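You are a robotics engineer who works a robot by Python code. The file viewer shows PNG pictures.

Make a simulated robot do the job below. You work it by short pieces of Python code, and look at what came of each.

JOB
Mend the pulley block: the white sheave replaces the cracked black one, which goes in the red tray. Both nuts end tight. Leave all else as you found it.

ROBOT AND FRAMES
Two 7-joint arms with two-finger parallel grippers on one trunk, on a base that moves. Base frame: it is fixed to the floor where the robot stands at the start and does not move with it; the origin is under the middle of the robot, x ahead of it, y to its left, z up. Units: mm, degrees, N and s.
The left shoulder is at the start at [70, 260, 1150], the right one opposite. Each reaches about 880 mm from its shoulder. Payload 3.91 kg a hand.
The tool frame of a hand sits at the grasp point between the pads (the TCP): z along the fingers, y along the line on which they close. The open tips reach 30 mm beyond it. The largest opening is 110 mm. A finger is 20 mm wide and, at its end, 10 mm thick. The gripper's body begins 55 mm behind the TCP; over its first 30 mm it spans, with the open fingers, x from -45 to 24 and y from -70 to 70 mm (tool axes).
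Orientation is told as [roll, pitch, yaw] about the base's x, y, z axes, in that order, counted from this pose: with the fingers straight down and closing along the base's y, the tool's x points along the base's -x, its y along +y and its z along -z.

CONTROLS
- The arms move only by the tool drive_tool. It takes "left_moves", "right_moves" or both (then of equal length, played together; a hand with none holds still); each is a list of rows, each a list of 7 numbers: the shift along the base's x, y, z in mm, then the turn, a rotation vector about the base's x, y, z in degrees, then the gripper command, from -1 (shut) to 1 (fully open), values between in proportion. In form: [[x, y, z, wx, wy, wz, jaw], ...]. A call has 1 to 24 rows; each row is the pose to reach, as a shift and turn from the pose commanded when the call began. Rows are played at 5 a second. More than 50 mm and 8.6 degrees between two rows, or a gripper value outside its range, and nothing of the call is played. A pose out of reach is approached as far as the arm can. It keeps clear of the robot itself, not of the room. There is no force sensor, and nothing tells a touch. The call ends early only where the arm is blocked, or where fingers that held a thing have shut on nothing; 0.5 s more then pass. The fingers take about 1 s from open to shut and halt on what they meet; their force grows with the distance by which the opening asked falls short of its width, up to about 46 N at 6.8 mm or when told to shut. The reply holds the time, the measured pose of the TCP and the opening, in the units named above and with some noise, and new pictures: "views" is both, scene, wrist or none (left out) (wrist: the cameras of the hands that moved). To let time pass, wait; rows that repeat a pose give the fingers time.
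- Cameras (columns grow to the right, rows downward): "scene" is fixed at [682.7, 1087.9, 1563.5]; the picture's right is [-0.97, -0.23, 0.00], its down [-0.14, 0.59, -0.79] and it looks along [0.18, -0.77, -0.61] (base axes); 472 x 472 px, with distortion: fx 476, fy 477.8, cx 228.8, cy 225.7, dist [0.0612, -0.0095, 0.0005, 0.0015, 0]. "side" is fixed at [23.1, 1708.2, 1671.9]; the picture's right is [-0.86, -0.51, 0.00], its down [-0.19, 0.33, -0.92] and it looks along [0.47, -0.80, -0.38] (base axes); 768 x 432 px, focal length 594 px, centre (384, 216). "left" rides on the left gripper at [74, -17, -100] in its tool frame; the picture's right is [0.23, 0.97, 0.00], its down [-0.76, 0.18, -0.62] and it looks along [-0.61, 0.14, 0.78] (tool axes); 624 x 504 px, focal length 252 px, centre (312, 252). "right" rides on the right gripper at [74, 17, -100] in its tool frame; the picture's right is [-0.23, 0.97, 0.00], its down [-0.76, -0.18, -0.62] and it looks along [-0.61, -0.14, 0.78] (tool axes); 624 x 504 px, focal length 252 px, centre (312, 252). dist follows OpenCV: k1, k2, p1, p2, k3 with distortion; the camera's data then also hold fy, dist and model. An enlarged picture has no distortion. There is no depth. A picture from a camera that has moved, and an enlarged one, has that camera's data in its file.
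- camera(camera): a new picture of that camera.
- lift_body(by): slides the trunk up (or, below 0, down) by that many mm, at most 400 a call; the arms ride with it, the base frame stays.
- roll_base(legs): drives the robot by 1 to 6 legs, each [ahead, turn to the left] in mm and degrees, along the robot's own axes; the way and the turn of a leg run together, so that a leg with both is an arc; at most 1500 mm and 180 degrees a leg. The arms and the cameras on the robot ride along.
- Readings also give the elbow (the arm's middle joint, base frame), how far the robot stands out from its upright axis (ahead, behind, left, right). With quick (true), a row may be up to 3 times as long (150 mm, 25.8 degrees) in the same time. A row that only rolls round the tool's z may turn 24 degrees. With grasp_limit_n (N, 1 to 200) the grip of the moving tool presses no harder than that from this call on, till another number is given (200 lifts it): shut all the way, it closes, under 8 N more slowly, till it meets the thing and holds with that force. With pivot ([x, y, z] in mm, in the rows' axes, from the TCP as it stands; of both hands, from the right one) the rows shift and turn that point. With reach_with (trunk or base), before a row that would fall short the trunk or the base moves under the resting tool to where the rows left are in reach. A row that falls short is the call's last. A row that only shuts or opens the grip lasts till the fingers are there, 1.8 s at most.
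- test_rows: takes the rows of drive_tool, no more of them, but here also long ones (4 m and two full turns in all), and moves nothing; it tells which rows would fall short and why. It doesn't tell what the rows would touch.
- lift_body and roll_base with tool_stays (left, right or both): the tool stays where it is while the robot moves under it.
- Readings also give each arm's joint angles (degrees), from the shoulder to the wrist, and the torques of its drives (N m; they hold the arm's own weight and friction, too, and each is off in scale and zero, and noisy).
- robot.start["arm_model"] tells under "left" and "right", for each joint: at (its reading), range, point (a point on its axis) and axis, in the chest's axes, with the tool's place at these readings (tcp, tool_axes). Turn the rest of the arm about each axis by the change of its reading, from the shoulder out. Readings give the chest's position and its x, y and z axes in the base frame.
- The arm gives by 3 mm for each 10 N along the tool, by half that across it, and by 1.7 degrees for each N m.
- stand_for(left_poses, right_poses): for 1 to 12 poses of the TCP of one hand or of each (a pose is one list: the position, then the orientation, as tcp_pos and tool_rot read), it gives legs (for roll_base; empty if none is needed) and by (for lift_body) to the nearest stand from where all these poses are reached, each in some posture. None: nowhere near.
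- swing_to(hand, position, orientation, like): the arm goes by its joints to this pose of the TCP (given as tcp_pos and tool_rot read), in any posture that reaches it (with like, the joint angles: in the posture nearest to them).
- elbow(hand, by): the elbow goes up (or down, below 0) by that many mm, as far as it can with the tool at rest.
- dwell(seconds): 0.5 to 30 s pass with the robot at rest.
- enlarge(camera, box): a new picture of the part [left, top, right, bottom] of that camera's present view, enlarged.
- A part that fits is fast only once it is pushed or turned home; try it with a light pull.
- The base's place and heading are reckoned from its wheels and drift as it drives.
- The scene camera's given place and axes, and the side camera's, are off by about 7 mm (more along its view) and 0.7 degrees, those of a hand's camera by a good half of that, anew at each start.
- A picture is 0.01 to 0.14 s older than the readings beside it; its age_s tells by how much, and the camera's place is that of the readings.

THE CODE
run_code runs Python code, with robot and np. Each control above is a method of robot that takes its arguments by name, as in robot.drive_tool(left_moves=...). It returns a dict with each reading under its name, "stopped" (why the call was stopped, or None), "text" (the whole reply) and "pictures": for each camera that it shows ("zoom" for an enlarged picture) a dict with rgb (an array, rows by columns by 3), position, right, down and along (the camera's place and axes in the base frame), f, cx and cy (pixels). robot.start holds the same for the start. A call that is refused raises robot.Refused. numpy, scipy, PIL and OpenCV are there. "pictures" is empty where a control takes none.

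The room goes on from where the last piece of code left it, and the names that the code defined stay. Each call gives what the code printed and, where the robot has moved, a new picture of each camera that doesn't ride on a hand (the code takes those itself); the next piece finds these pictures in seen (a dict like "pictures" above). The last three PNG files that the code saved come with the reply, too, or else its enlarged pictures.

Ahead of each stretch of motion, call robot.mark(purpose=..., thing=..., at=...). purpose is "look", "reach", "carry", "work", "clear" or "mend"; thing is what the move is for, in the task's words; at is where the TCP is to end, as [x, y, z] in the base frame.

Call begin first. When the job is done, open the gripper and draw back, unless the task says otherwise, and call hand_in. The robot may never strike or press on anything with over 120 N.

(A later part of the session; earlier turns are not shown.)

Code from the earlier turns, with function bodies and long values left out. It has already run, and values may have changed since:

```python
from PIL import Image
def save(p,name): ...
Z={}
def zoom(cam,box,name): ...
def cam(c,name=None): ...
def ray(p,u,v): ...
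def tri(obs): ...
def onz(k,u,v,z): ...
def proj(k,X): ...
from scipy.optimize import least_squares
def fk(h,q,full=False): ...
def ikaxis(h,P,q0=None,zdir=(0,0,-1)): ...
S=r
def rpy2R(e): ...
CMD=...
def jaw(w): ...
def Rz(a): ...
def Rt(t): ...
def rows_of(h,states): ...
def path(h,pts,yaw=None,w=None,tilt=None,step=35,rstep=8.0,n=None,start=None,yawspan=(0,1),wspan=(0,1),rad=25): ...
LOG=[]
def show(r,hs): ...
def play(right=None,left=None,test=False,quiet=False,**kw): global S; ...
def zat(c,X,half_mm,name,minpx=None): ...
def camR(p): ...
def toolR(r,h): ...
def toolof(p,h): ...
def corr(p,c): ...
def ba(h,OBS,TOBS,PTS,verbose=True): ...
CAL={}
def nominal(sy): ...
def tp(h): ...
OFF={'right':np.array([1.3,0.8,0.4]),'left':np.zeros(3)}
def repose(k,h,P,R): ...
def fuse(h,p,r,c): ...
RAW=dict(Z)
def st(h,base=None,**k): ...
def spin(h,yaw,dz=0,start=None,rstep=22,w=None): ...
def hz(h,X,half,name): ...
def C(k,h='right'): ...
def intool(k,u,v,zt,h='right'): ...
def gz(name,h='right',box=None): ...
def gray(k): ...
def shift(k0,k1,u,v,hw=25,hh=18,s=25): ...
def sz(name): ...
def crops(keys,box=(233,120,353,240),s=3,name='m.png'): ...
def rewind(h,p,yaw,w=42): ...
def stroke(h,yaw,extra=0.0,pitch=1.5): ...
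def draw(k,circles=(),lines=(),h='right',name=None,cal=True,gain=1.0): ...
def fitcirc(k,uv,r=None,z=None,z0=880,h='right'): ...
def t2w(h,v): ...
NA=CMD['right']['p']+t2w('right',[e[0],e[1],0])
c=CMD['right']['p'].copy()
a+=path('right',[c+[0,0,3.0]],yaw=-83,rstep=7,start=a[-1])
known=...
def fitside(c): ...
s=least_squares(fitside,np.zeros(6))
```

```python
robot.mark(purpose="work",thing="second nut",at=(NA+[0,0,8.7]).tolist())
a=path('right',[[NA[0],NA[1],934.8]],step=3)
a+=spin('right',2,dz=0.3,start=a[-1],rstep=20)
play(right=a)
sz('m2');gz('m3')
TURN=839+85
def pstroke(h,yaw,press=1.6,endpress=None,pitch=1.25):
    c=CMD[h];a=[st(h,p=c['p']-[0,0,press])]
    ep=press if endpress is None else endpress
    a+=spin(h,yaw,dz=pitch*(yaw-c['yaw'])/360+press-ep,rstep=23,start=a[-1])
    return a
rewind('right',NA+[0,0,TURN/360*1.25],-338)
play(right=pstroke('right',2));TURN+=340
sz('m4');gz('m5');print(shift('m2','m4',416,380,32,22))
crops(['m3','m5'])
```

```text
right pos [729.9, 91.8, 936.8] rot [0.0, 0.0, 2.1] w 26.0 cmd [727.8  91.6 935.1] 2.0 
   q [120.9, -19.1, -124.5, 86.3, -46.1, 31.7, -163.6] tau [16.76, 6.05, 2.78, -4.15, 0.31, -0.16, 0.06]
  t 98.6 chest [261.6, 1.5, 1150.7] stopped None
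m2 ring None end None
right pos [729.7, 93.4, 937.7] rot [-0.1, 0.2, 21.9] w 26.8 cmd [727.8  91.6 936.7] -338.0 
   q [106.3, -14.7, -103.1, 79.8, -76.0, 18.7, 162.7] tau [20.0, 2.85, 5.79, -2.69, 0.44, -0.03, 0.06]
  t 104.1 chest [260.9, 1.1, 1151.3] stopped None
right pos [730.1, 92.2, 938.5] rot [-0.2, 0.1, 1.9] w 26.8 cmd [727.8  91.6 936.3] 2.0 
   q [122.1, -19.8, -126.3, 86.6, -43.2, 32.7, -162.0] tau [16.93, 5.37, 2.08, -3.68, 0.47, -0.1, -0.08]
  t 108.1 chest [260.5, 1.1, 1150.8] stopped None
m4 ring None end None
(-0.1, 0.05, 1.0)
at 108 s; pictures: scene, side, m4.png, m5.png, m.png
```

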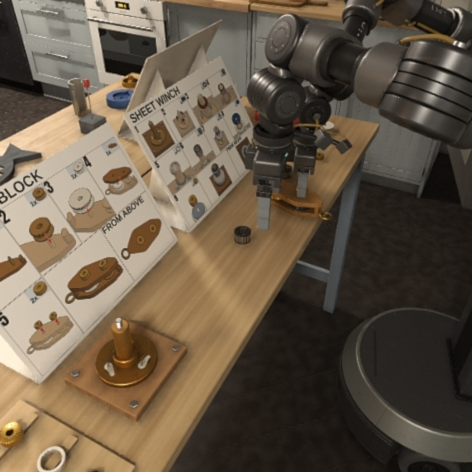

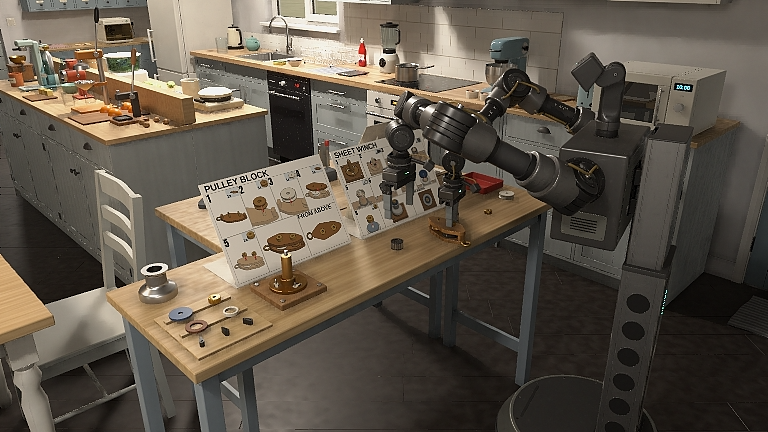

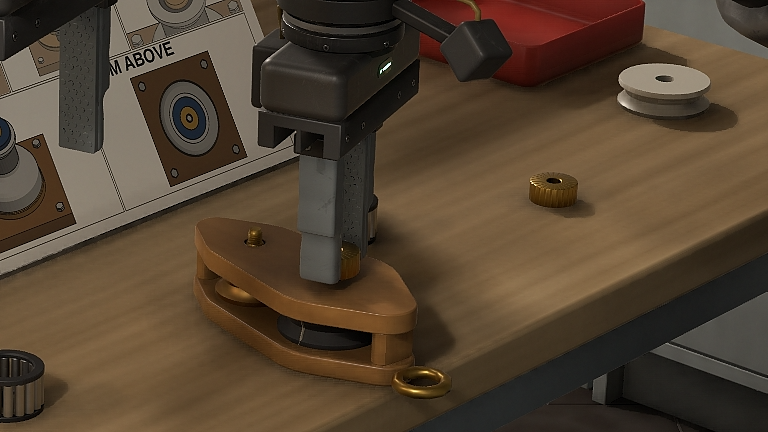

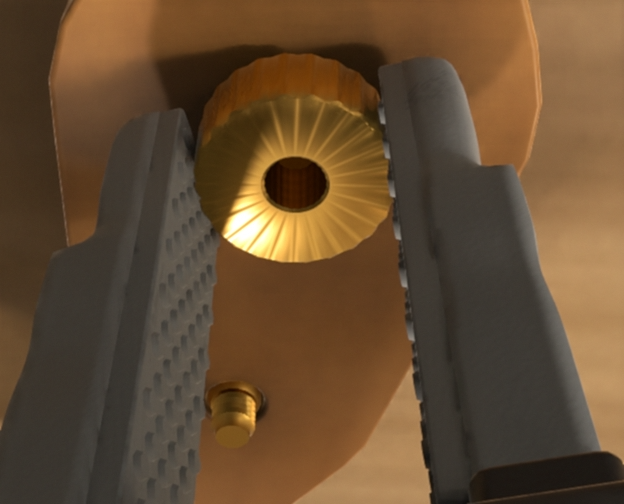

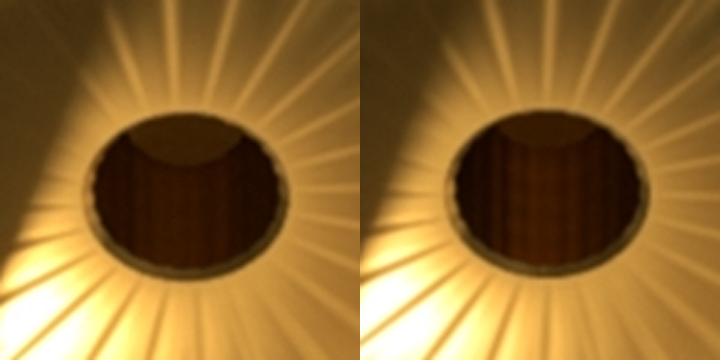

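```python
robot.mark(purpose="work",thing="second nut",at=(NA+[0,0,8.7]).tolist())
rewind('right',NA+[0,0,4.5],-338)
a=pstroke('right',5,press=1.6,endpress=1.0)
a+=[st('right',base=a[-1],p=NA+[0,0,8.7])]
play(right=a)
sz('m6');gz('m7');print(shift('m4','m6',416,380,32,22),shift('m4','m6',256,238,20,16))
crops(['m5','m7'])
```

```text
right pos [730.4, 92.5, 938.5] rot [-0.3, 0.1, 21.8] w 26.9 cmd [727.8  91.6 938. ] -338.0 
   q [108.0, -14.9, -105.0, 80.6, -73.6, 20.4, 163.9] tau [18.74, 4.41, 4.61, -2.82, -0.17, -0.07, 0.0]
  t 113.3 chest [261.5, 1.7, 1149.5] stopped None
right pos [730.5, 92.4, 942.9] rot [-0.2, 0.2, 5.0] w 26.9 cmd [727.8  91.6 942.2] 5.0 
   q [122.5, -19.6, -125.8, 86.6, -43.7, 33.0, -165.5] tau [18.74, 6.97, 3.51, -4.97, 0.15, 0.14, 0.09]
  t 117.7 chest [262.3, 0.3, 1148.5] stopped None
m6 ring None end None
(-0.08, 0.02, 1.0) (-0.06, 0.0, 1.0)
at 118 s; pictures: scene, side, m6.png, m7.png, m.png
```

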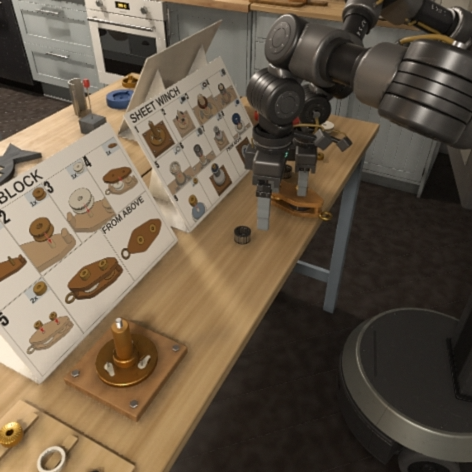

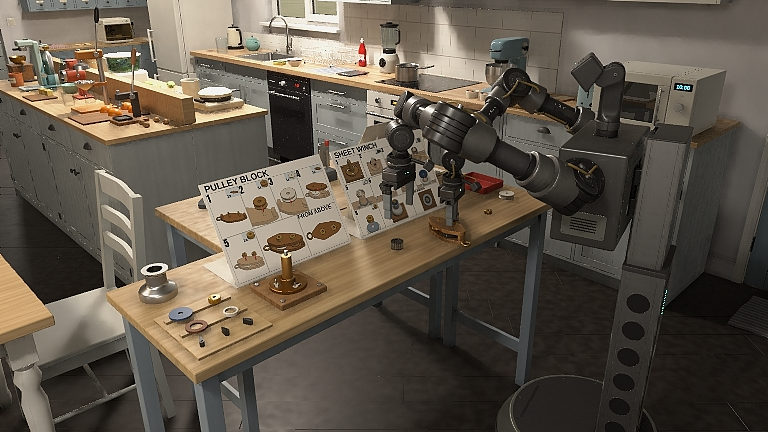

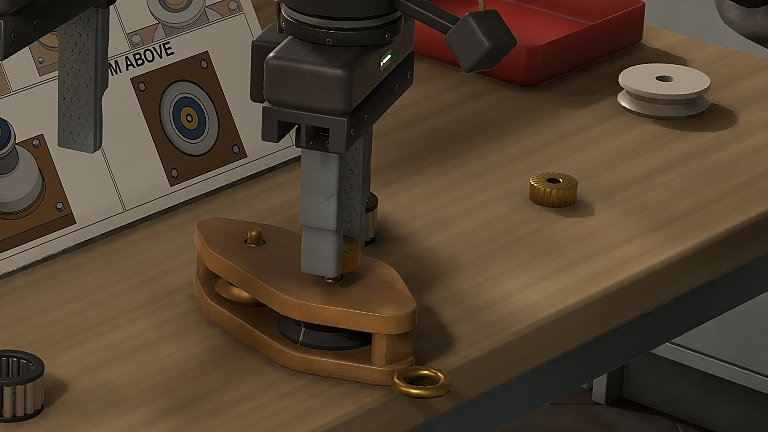

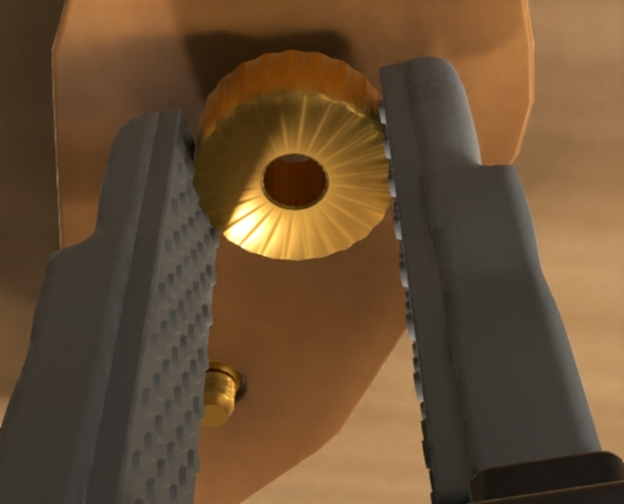

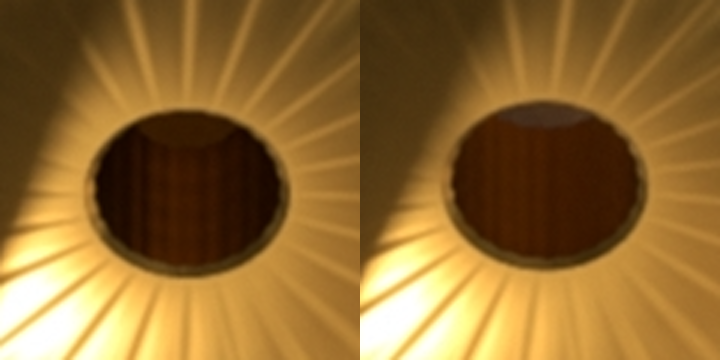

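```python
A0=np.array([731.7,91.4]);B0=np.array([721.6,30.7]);u0=(B0-A0)/np.linalg.norm(B0-A0);v0=np.array([-u0[1],u0[0]])
print('len',np.linalg.norm(B0-A0),'heading B->A',np.degrees(np.arctan2(-u0[1],-u0[0])))
def loc(k,uv,z=900.5): 
    return [tuple(np.round([(onz(C(k),u,v,z)[:2]-A0)@u0,(onz(C(k),u,v,z)[:2]-A0)@v0],1).tolist()) for u,v in uv]
print(loc('u1',[(80,54),(107,50),(150,51),(490,146),(515,156),(620,230),(0,352),(125,416),(168,423),(475,413),(500,406),(620,356)]))
print(loc('t1',[(27,270),(40,300),(558,222),(345,363),(378,357),(135,351)]))
SBp=tri([(C('m4','side'),255.5,230),(C('m5'),233.5,435)]);print(SBp)
print(onz(C('m5'),233.5,435,909.2),onz(C('m5'),295.5,184.5,918.2))
```

```text
len 61.534543144481056 heading B->A 80.55298524005073
[(-9.7, 36.2), (-4.8, 37.4), (3.0, 38.1), (66.3, 28.7), (71.3, 27.4), (93.8, 15.9), (-34.7, -23.6), (-9.6, -36.0), (-0.2, -36.7), (68.3, -27.0), (73.7, -24.7), (98.3, -10.3)]
[(105.6, -1.6), (100.8, 8.3), (-56.6, -4.9), (-1.1, 36.7), (-11.5, 35.4), (68.6, 27.6)]
(array([784.6,  69.4, 908.4]), [0.1, 0.1])
[783.84065196  69.65028331 909.2       ] [727.2472063   92.22220681 918.2       ]
at 118 s; pictures: none, as the robot has not moved
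```

```python
zoom('left',[150,150,450,392],'lf0');RAW['lf0']=Z['lf0'];repose('lf0','left',*fuse('left',Z['lf0'],S,CMD['left']))
print(np.mean([r['left_tcp_pos'] for r in LOG],0),np.mean([r['left_tool_rot'] for r in LOG],0),CMD['left'])
m=np.mean([r['left_tool_rot'] for r in LOG],0)
OFF['right']=np.array([2.2,1.2,0.4]);OFF['left']=OFF['right'].copy()
CMD['left']['p']=np.mean([r['left_tcp_pos'] for r in LOG],0)-OFF['left'];CMD['left']['tilt']=m[:2];CMD['left']['yaw']=m[2]
PA=np.array([690,-238,891.5])
robot.mark(purpose="carry",thing="second nut",at=PA.tolist())
c=CMD['right']['p']
a=path('right',[[c[0],c[1],968],[PA[0],PA[1],945],PA],yaw=-160,rad=22,n=24)
b=path('left',[[738,125,1000]],yaw=-172,tilt=[0,0],w=98,n=24)
play(right=a,left=b)
gz('p5')
robot.mark(purpose="clear",thing="second nut",at=(PA+[0,0,60]).tolist())
play(right=[st('right',w=44)],quiet=True)
gz('p6');print(shift('p5','p6',295,182,45,40))
hz('right',[700,-350,875],40,'p7')
cam('left','l2');repose('l2','left',*fuse('left',Z['l2'],S,CMD['left']))
hz('left',[756,80,905],45,'l3');
```

```text
[ 774.67575758  359.82727273 1069.32727273] [-0.13939394 -0.05757576 -0.3030303 ] {'p': array([ 773.3,  359.1, 1071. ]), 'tilt': array([-0.2, -0.3]), 'yaw': -0.4, 'w': 110.0}
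right pos [692.1, -238.1, 890.9] rot [0.1, 0.0, -160.1] w 26.9 cmd [ 690.  -238.   891.5] -160.0 
   q [114.5, 31.4, -125.9, 126.0, -60.1, 4.3, -21.3] tau [18.36, -2.51, 4.99, -1.1, 0.12, -0.04, -0.07]
left pos [741.0, 126.5, 1002.1] rot [-0.1, 0.0, -172.0] w 97.9 cmd [ 738.  125. 1000.] -172.0 
   q [129.4, 13.4, -125.9, 112.1, -52.8, 26.5, 13.6] tau [17.28, 0.88, 5.74, -2.76, -0.02, -0.07, 0.04]
  t 122.9 chest [262.1, -0.0, 1148.0] stopped None
(0.85, -0.56, 0.97)
at 124 s; pictures: scene, side, p7.png, l2.png, l3.png
```

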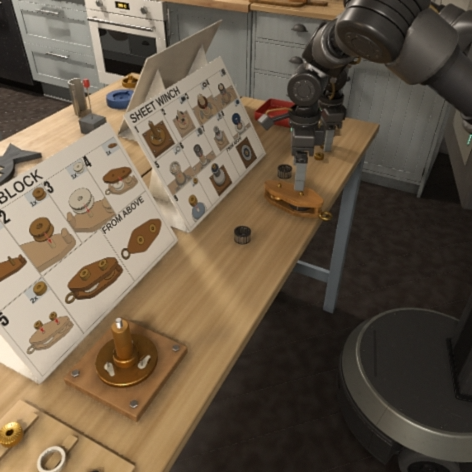

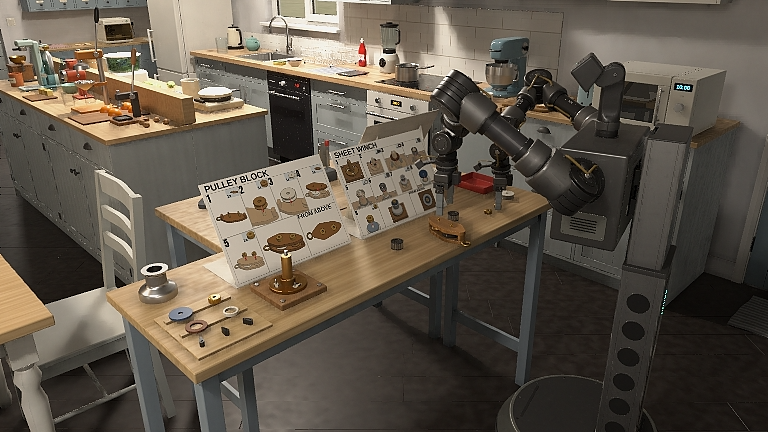

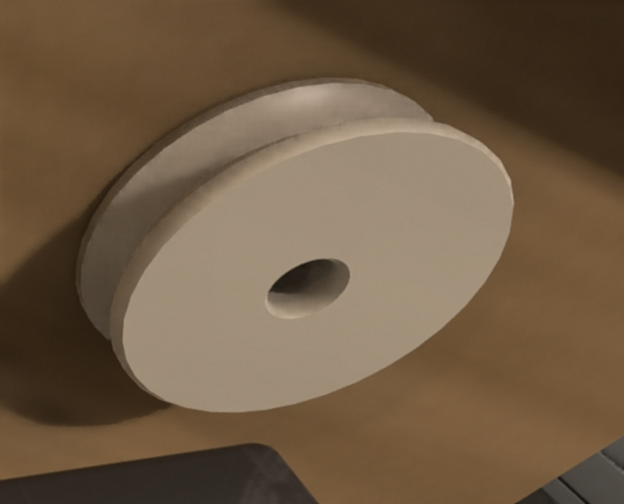

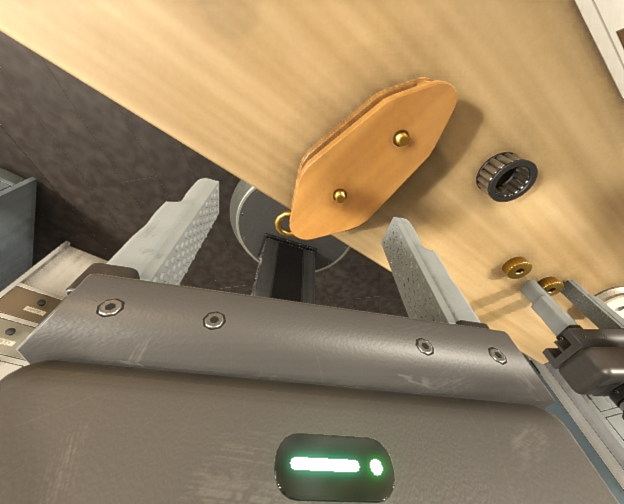

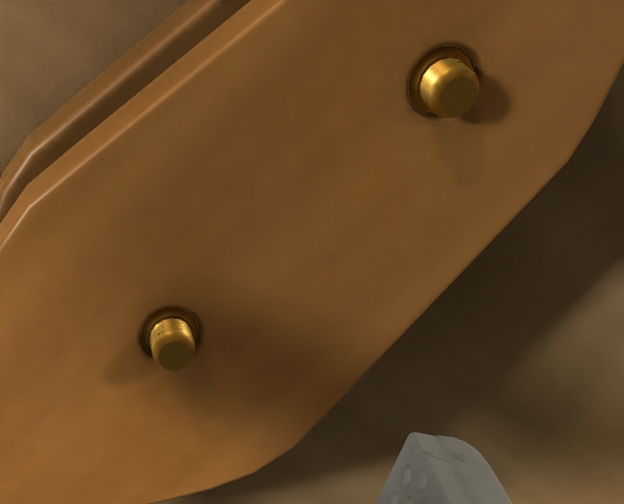

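```python
gz('l4','left',[160,150,270,239]);gz('l5','left',[350,195,460,284]);sz('l6')
SA=np.array([727.4,92.0,909.0]);SBv=np.array([784.2,69.5,909.0])
print(onz('l3',175.5,356,909),onz('l3',458,97,909))
for k,sy in (('l4',-1),('l5',1)):
    P,T=toolof(Z[k],'left')
    print(k,[proj(k,P+T@[sx,sy*97.9/2,30]).round(1) for sx in (10,-10)])
```

```text
l6 ring None end None
[727.87566106  94.9557781  909.        ] [785.97501702  72.14707644 909.        ]
l4 [array([384.7, 181.4]), array([379.7, 360.7])]
l5 [array([260.3, 129.8]), array([184.6, 278.6])]
at 124 s; pictures: l4.png, l5.png, l6.png
```

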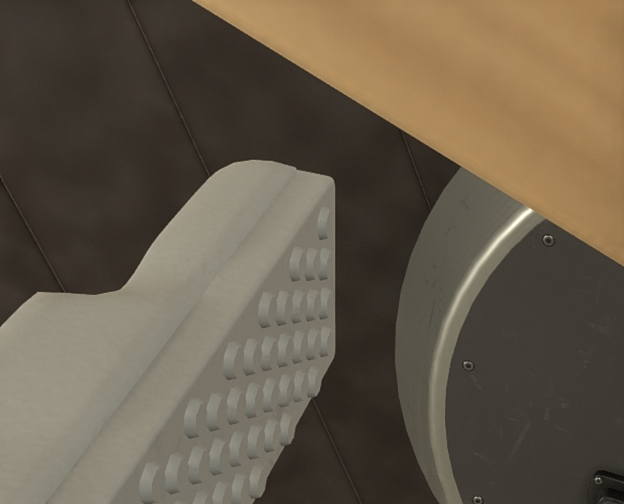

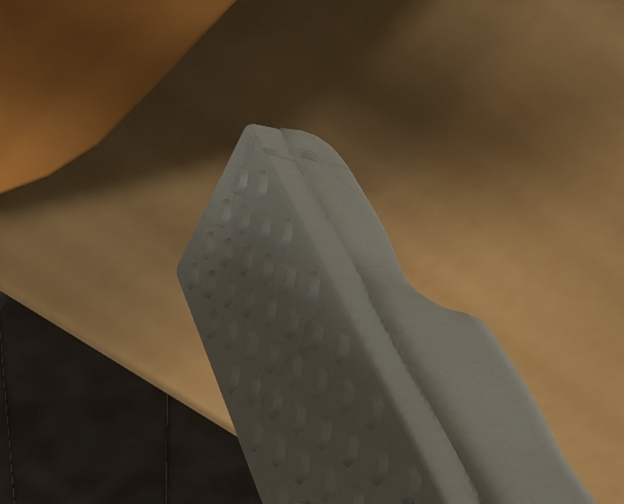

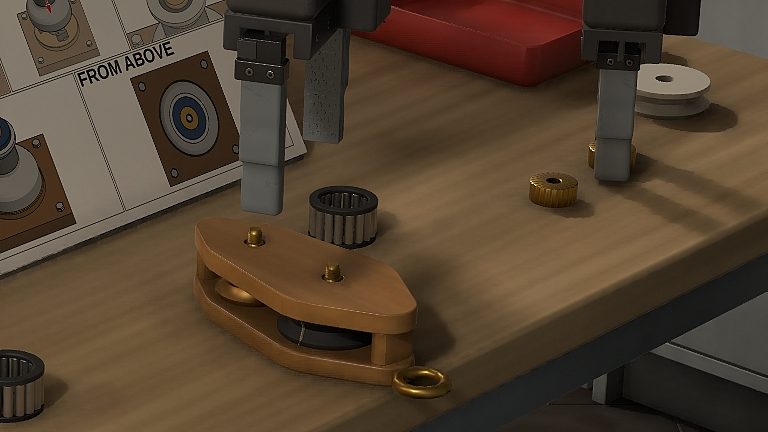

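```python
LT=[('l4',[9.7,-49.2,30],335,177),('l4',[-9.7,-49.2,30],335,356),('l5',[9.7,49.2,30],248,123),('l5',[-9.7,49.2,30],176,271)]
LW=[('l3',SA,175.5,356,.002),('l3',SBv,458,97,.002),('l2',[786.2,-53.8,882.5],513.5,181.5,.005),('l2',[701.2,-169.4,872],517,272.5,.004)]
def fl(x):
    c=x[:6];o=x[6:9];res=[c[:3]/4,c[3:]/0.45,o/1.2]
    for k,Xt,u,v in LT:
        P,T=toolof(Z[k],'left');res.append((proj(corr(Z[k],c),P+T@Xt)-[u,v])/(Z[k]['f']*0.002))
    for k,X,u,v,s in LW: res.append((proj(corr(Z[k],c),np.array(X)+o)-[u,v])/(Z[k]['f']*s))
    return np.concatenate(res)
s=least_squares(fl,np.zeros(9));print(s.x.round(2),s.fun.round(1));CAL['left']=s.x[:6];LO=s.x[6:]
LA=onz(C('l3','left'),175.5,356,909+LO[2]);LB=onz(C('l3','left'),458,97,909+LO[2]);print(LA,LB,np.linalg.norm(LA-LB))
th=np.degrees(np.arctan2(*(LA-LB)[[1,0]]));print(th)
uu=(LB-LA)/np.linalg.norm(LB-LA);G=LA+3*uu;G[2]=914
b=path('left',[[G[0],G[1],965],G],yaw=th-360,yawspan=(0,0.55),step=25,rad=20);print(len(b))
Gend=np.array([731.7+LO[0],91.4+LO[1],914])+3*np.r_[u0,0]
b2=path('left',[Gend],yaw=80.5-360,start=b[-1])
play(left=b+b2,test=True)
print('white',fitcirc('p7',[(123,335),(160,245),(240,172),(330,138),(420,132),(490,157),(513,205),(470,295),(370,372),(240,411),(160,396)],z=879.5),tri([(C('p7'),307,289),(C('l6','side'),664,78.5),(C('t2'),259.5,159)]))
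print('hole',fitcirc('p7',[(265,303),(285,272),(325,258),(350,274),(330,306),(288,319)],z=879.5))
```

```text
[ 0.42 -1.2   4.27 -0.44  0.75  0.54  0.39 -0.43  0.26] [ 0.1 -0.3  1.1 -1.   1.7  1.2  0.3 -0.4  0.2  0.3 -0.6 -0.  -0.1  0.4
  0.4 -0.6  0.4  0.  -0.4 -0.4  0.2 -1.3  1.1  2.2 -0.7]
[727.60439851  91.50183126 909.25849932] [784.70608036  68.98133517 909.25849932] 61.382202745587136
158.47607743280798
9
21 rows: every row is in reach
white (array([ 700.71, -348.  ,   27.01]), np.float64(0.86)) (array([ 699. , -349.9,  878.5]), [0.5, 0.9, 0.6])
hole (array([ 700.12, -348.76,    6.02]), np.float64(0.17))
at 124 s; pictures: scene, side
```

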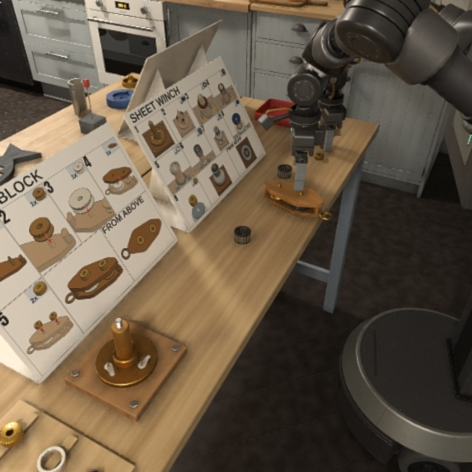

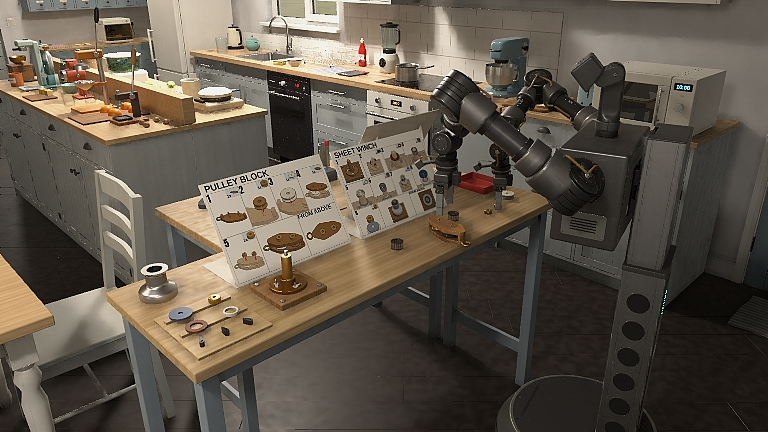

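```python
robot.mark(purpose="reach",thing="top cheek of the pulley block",at=G.tolist())
a=path('right',[[PA[0],PA[1],975]],n=len(b),w=78,wspan=(0.4,1))
play(left=b,right=a)
LGB=[205,80,425,258]
gz('g0','left',LGB)
play(left=[st('left',w=0)],grasp_limit_n=30)
gz('g1','left',LGB);sz('g2')
```

```text
right pos [692.6, -236.6, 975.7] rot [0.0, 0.4, -160.0] w 78.7 cmd [ 690. -238.  975.] -160.0 
   q [126.0, 32.6, -122.6, 127.5, -62.9, 16.5, -20.2] tau [16.61, -3.21, 4.27, -2.57, 0.23, -0.08, 0.0]
left pos [733.4, 92.0, 915.5] rot [0.0, -0.1, 158.3] w 97.9 cmd [730.4  90.4 914. ] -201.5 
   q [118.2, 7.7, -126.5, 111.0, -50.8, 15.7, -11.7] tau [18.84, 2.04, 5.43, -1.93, -0.07, 0.04, -0.17]
  t 126.2 chest [261.5, -0.0, 1149.3] stopped None
left pos [734.1, 91.5, 915.9] rot [0.0, -0.1, 158.3] w 72.8 cmd [730.4  90.4 914. ] -201.5 
   q [118.2, 7.7, -126.4, 110.8, -50.8, 15.8, -11.9] tau [18.58, 2.09, 5.65, -2.09, 0.16, -0.17, -0.08]
  t 127.8 chest [261.5, 0.1, 1149.3] stopped None
g2 ring None end (-8.86, -11.73, 0.58)
at 128 s; pictures: scene, side, g0.png, g1.png, g2.png
```

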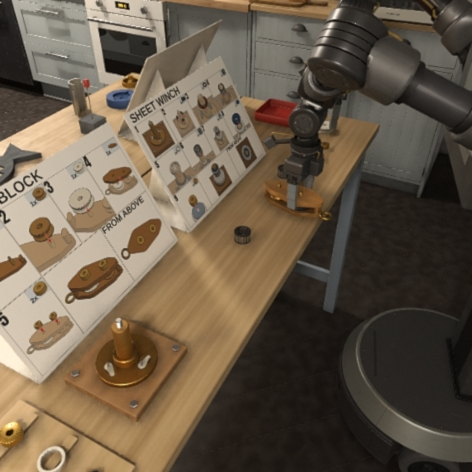

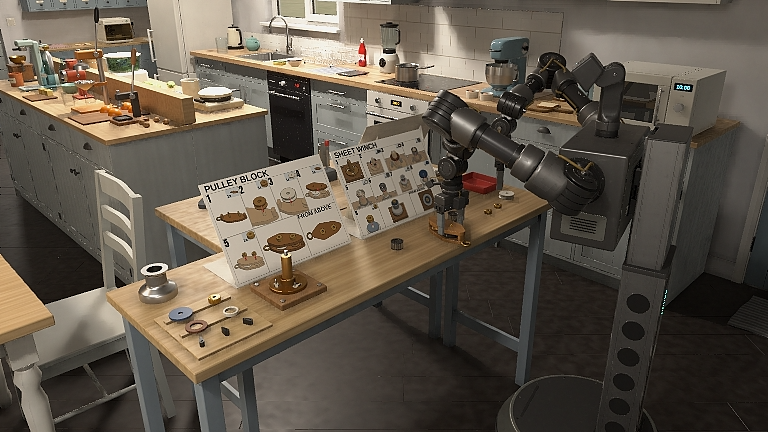

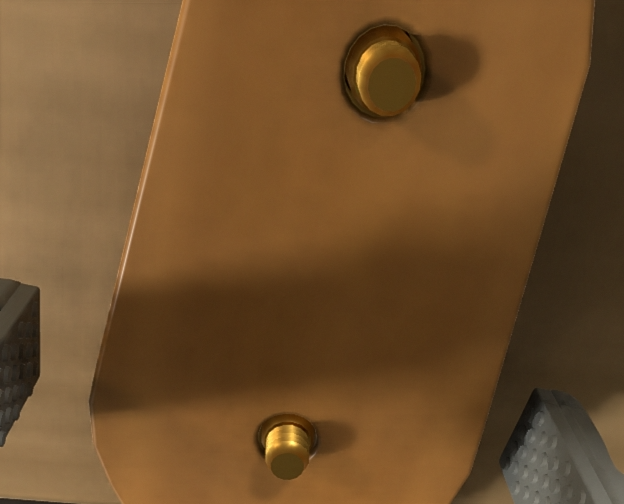

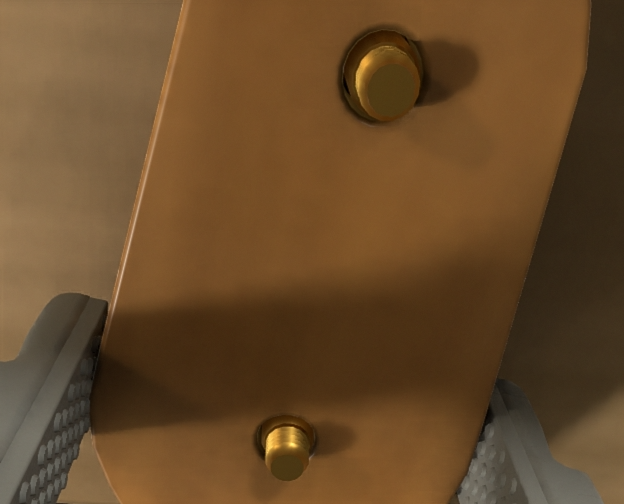

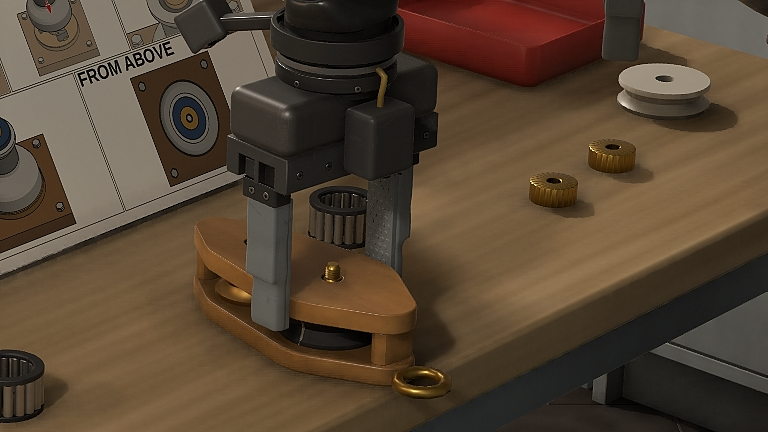

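```python
robot.mark(purpose="mend",thing="pulley block",at=Gend.tolist())
play(left=path('left',[Gend-[0,0,0.3]],yaw=80.0-360,rstep=7.5))
gz('g3','left',LGB);sz('g4');cam('left','g5');
```

```text
left pos [733.7, 90.2, 915.7] rot [0.2, -0.1, 80.1] w 72.8 cmd [731.6  88.  913.7] -280.0 
   q [118.7, 6.9, -127.2, 110.4, -49.9, 16.3, -89.7] tau [18.37, 0.94, 5.59, -1.8, 0.06, 0.1, -0.18]
  t 130.8 chest [261.6, 0.2, 1148.9] stopped None
g4 ring (-0.19, -0.27, 0.96) end (-0.85, -0.7, 0.95)
at 131 s; pictures: scene, side, g3.png, g4.png, g5.png
```

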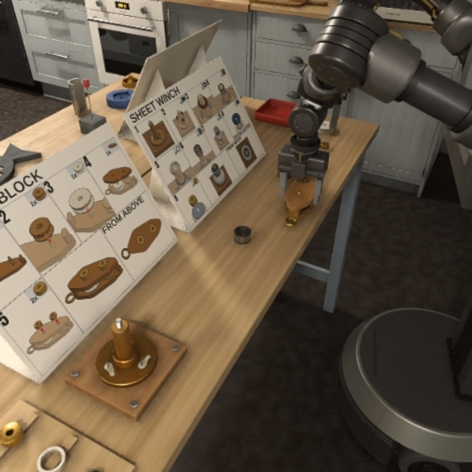

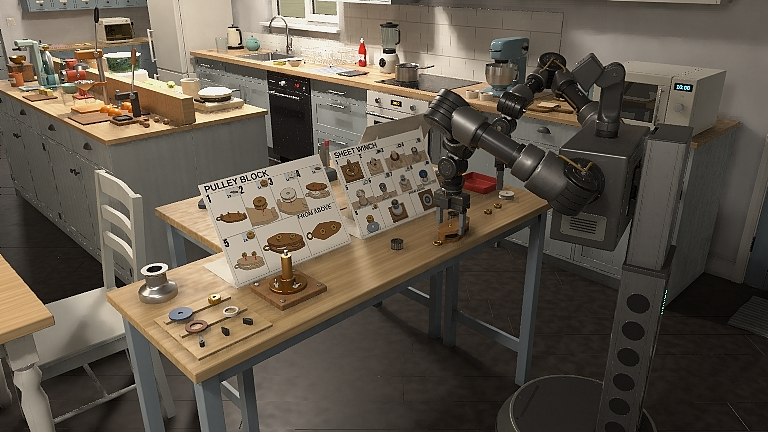

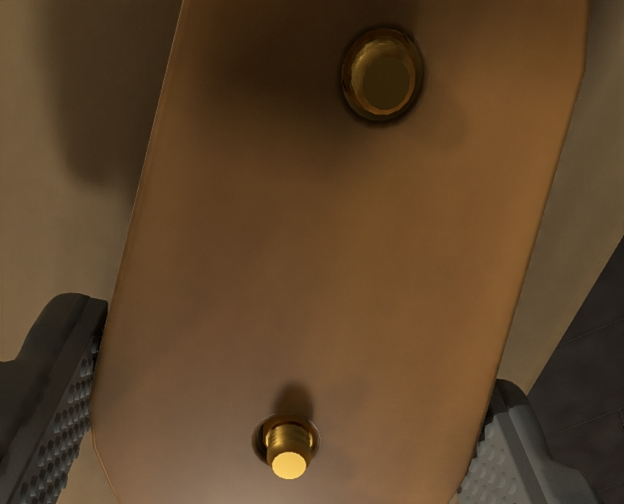

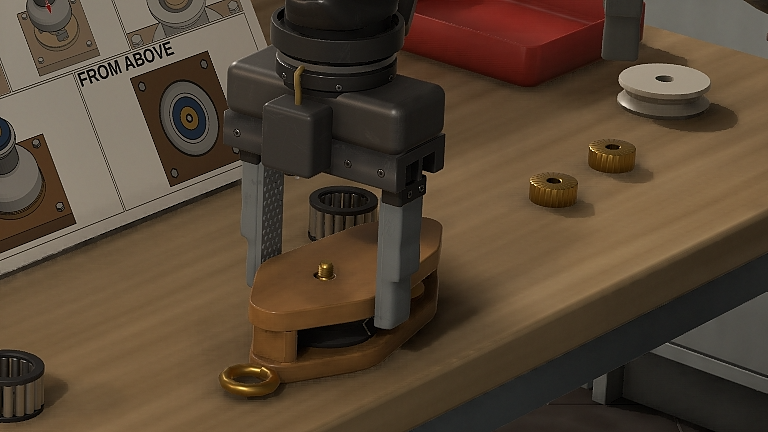

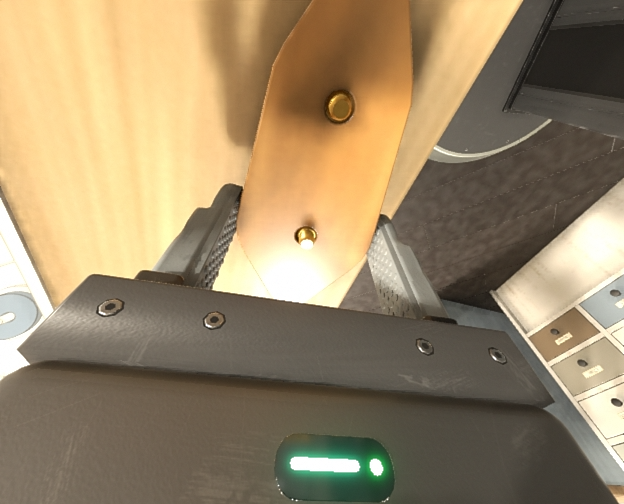

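```python
GL=CMD['left']['p'].copy();LPARK=np.array([795,345,975.])
robot.mark(purpose="carry",thing="top cheek of the pulley block",at=LPARK.tolist())
play(left=path('left',[GL+[0,0,26]],step=7))
gz('g6','left',LGB);sz('g7')
```

```text
left pos [733.9, 89.1, 940.6] rot [0.1, -0.1, 79.8] w 72.8 cmd [731.6  88.  939.7] -280.0 
   q [121.5, 7.6, -125.7, 110.7, -51.0, 19.4, -90.0] tau [19.12, 2.49, 6.53, -2.39, -0.09, 0.05, -0.11]
  t 132.0 chest [261.5, 0.1, 1148.9] stopped None
g7 ring (-1.59, -0.76, 0.95) end None
at 132 s; pictures: scene, side, g6.png, g7.png
```

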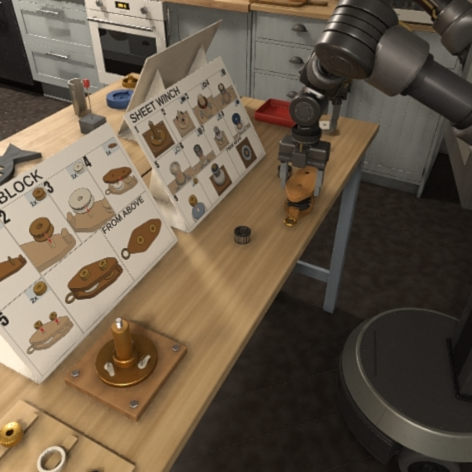

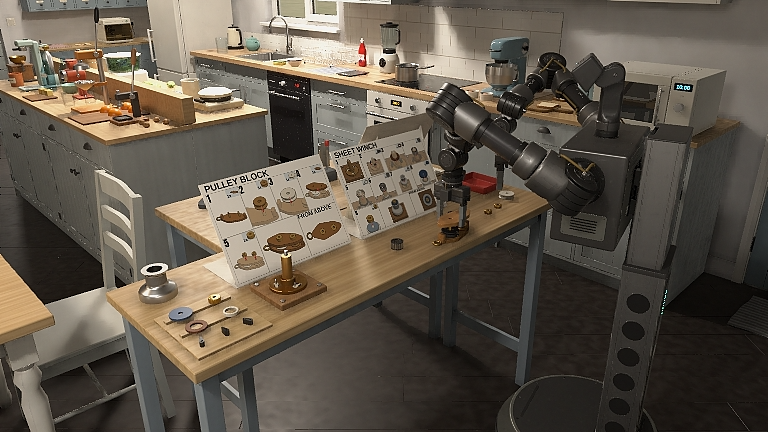

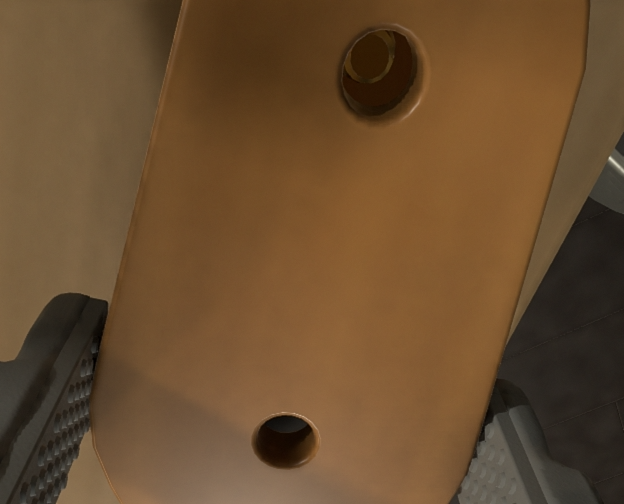

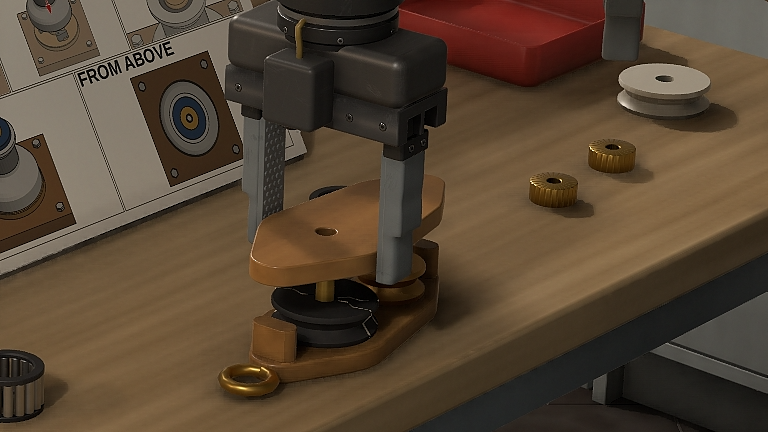

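```python
robot.mark(purpose="reach",thing="cracked black sheave",at=[732,91,902])
b=path('left',[GL+[2,10,42],LPARK],n=13,rad=15)
a=path('right',[[732,91,955]],yaw=-99.5,n=14,w=78)
play(left=b,right=a)
hz('right',[728,70,895],50,'h0');sz('h1');cam('right','h2');
```

```text
right pos [733.3, 91.5, 953.0] rot [0.0, 0.0, -99.5] w 78.7 cmd [732.  91. 955.] -99.5 
   q [118.5, -16.8, -117.8, 84.1, -56.0, 30.5, -67.4] tau [18.9, 5.92, 4.43, -4.38, 0.16, 0.03, 0.0]
left pos [798.3, 345.4, 975.9] rot [0.1, -0.2, 79.8] w 72.8 cmd [795. 345. 975.] -280.0 
   q [122.7, 38.9, -128.5, 99.8, -69.8, 21.8, -133.5] tau [17.53, -5.26, 6.95, -1.87, 0.04, 0.07, -0.01]
  t 135.3 chest [261.6, -0.0, 1149.7] stopped None
h1 ring (-0.56, -0.46, 0.92) end None
at 135 s; pictures: scene, side, h0.png, h1.png, h2.png
```

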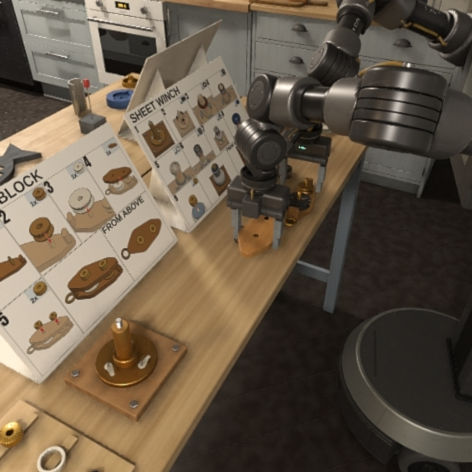

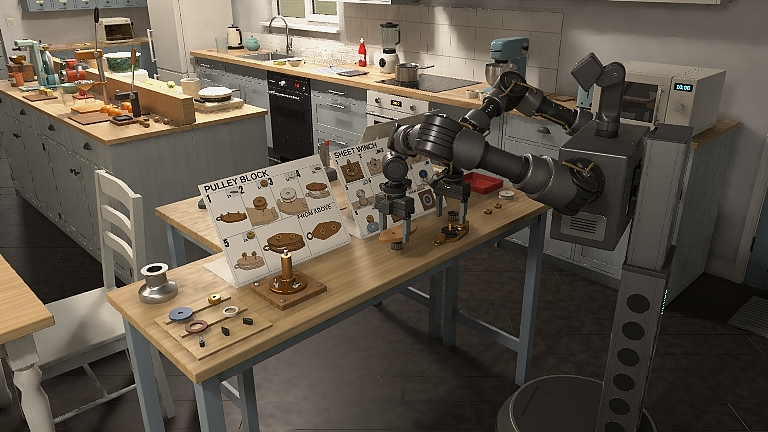

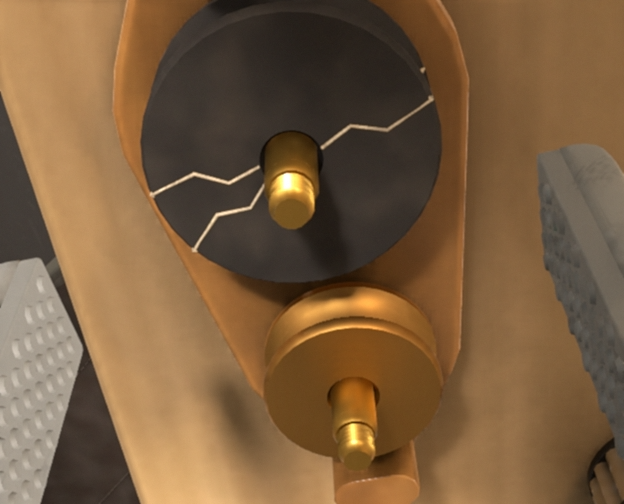

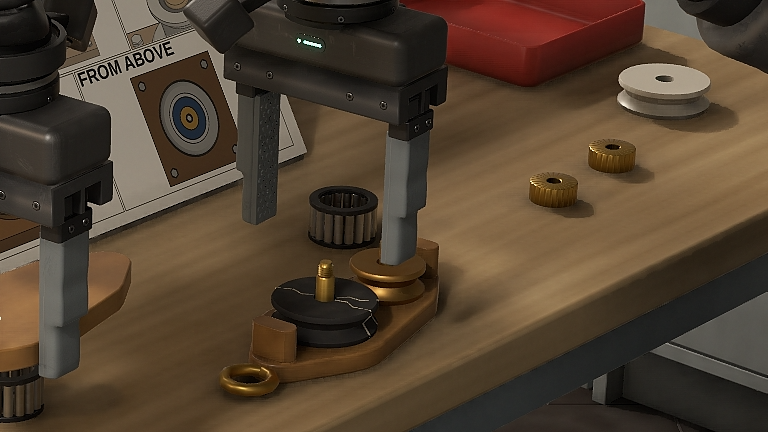

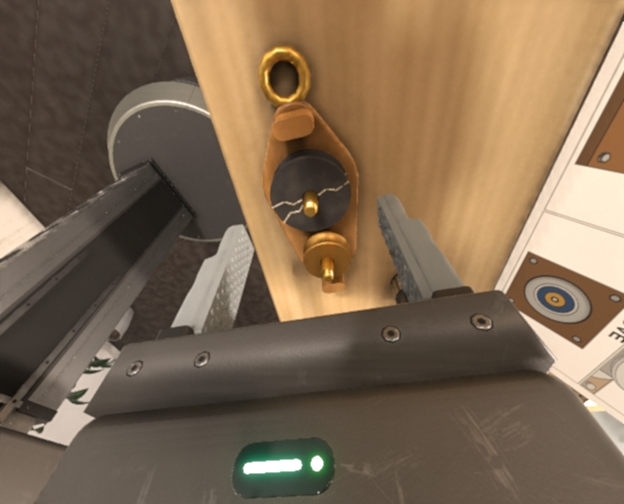

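```python
print('stud top',tri([(C('h0'),291,213.5),(C('h1','side'),325.5,261.5)]))
print('hole',tri([(C('h0'),291.5,159),(C('h1','side'),325,297.5)]))
print(fitcirc('h0',[(141,150),(165,75),(230,22),(295,11),(370,35),(425,90),(441,145),(415,220),(350,272),(285,283),(215,263),(160,208)],r=28,z0=888))
print(fitcirc('h0',[(141,150),(165,75),(230,22),(295,11),(370,35),(425,90),(441,145),(415,220),(350,272),(285,283),(215,263),(160,208)],z=888))
print(intool('h0',291,213.5,46),intool('h0',291.5,159,67))
sd=C('h1','side')
def zside(p,xy,v):
    zs=np.arange(840,940,0.1);q=proj(p,np.c_[np.tile(xy,(len(zs),1)),zs]);i=np.abs(q[:,1]-v).argmin();return round(zs[i],1),q[i].round(1)
tc=np.array([23-732,1708-91.]);tc/=np.linalg.norm(tc)
crops(['h1'],box=(230,240,410,400),s=5,name='m.png')
crops(['h1'],box=(590,45,740,135),s=5,name='m2.png')
print('tray',[onz(C('t2'),u,v,888).round() for u,v in [(84,354),(410,360)]],[onz(C('s6','side'),u,v,888).round() for u,v in [(82,112),(190,71)]], onz(C('p1','side'),346,0,888).round(),onz(C('v4','side'),528,52,888).round(),onz(C('v4','side'),528,85,860).round())
```

```text
stud top (array([731.9,  91.5, 909.7]), [0.5, 0.5])
hole (array([731.6,  90.9, 888.2]), [0.2, 0.2])
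(array([731.57,  91.24, 889.67]), np.float64(0.43))
(array([731.25,  90.47,  28.29]), np.float64(0.43))
[-0.69396166 -0.49389103 46.        ] [-0.70250715 -0.39327297 67.        ]
tray [array([ 752., -451.,  888.]), array([ 783., -334.,  888.])] [array([ 930., -375.,  888.]), array([ 902., -493.,  888.])] [ 923. -360.  888.] [ 782. -328.  888.] [ 786. -343.  860.]
at 135 s; pictures: m.png, m2.png
```

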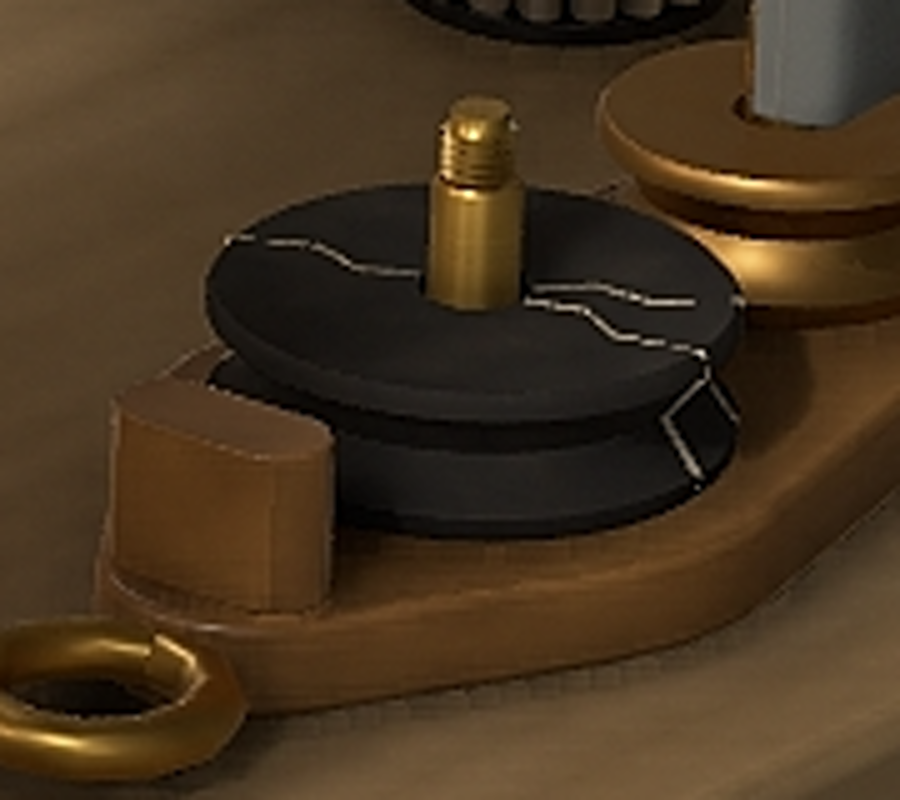

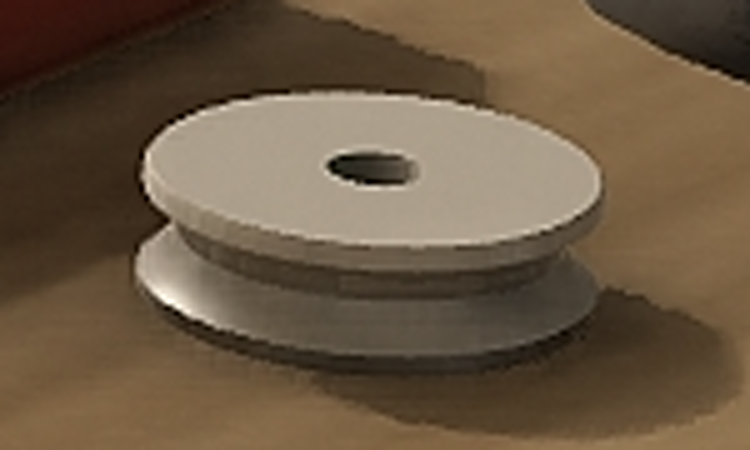

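```python
SH=CMD['right']['p']+t2w('right',[-0.6,-0.4,0]);SH[2]=902.4;print(SH)
robot.mark(purpose="reach",thing="cracked black sheave",at=SH.tolist())
a=path('right',[SH],w=70,step=20)
play(right=a+[st('right',base=a[-1],w=0)],grasp_limit_n=25)
gz('h3');sz('h4')
robot.mark(purpose="carry",thing="cracked black sheave",at=[840,-413,894.5])
play(right=path('right',[SH+[0,0,48]],step=12))
gz('h5');sz('h6');print(shift('h1','h6',274,340,25,28),shift('h1','h6',428,300,12,20))
Image.fromarray(np.hstack([Z['h3']['rgb'],Z['h5']['rgb']]).astype('uint8')).save('m.png')
```

```text
[731.5064572   90.47424768 902.4       ]
right pos [734.8, 92.2, 902.0] rot [-0.1, 0.0, -99.5] w 56.0 cmd [731.5  90.5 902.4] -99.5 
   q [112.7, -18.0, -120.6, 83.5, -54.2, 25.5, -67.1] tau [18.84, 4.43, 3.83, -3.91, 0.2, 0.03, 0.07]
  t 137.3 chest [261.7, 0.4, 1149.7] stopped None
h4 ring (-0.56, -0.43, 0.92) end None
right pos [734.2, 91.5, 950.7] rot [-0.1, 0.1, -99.5] w 56.0 cmd [731.5  90.5 950.4] -99.5 
   q [117.9, -16.7, -117.5, 84.1, -56.3, 30.0, -67.5] tau [18.75, 5.8, 4.04, -4.31, 0.12, 0.1, -0.02]
  t 138.8 chest [261.6, 0.5, 1149.7] stopped None
h6 ring (0.3, -0.11, 0.94) end (-0.12, -0.42, 0.68)
(1.18, 0.21, 0.7) (-20.49, 16.67, 0.73)
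at 139 s; pictures: scene, side, h5.png, h6.png, m.png
```

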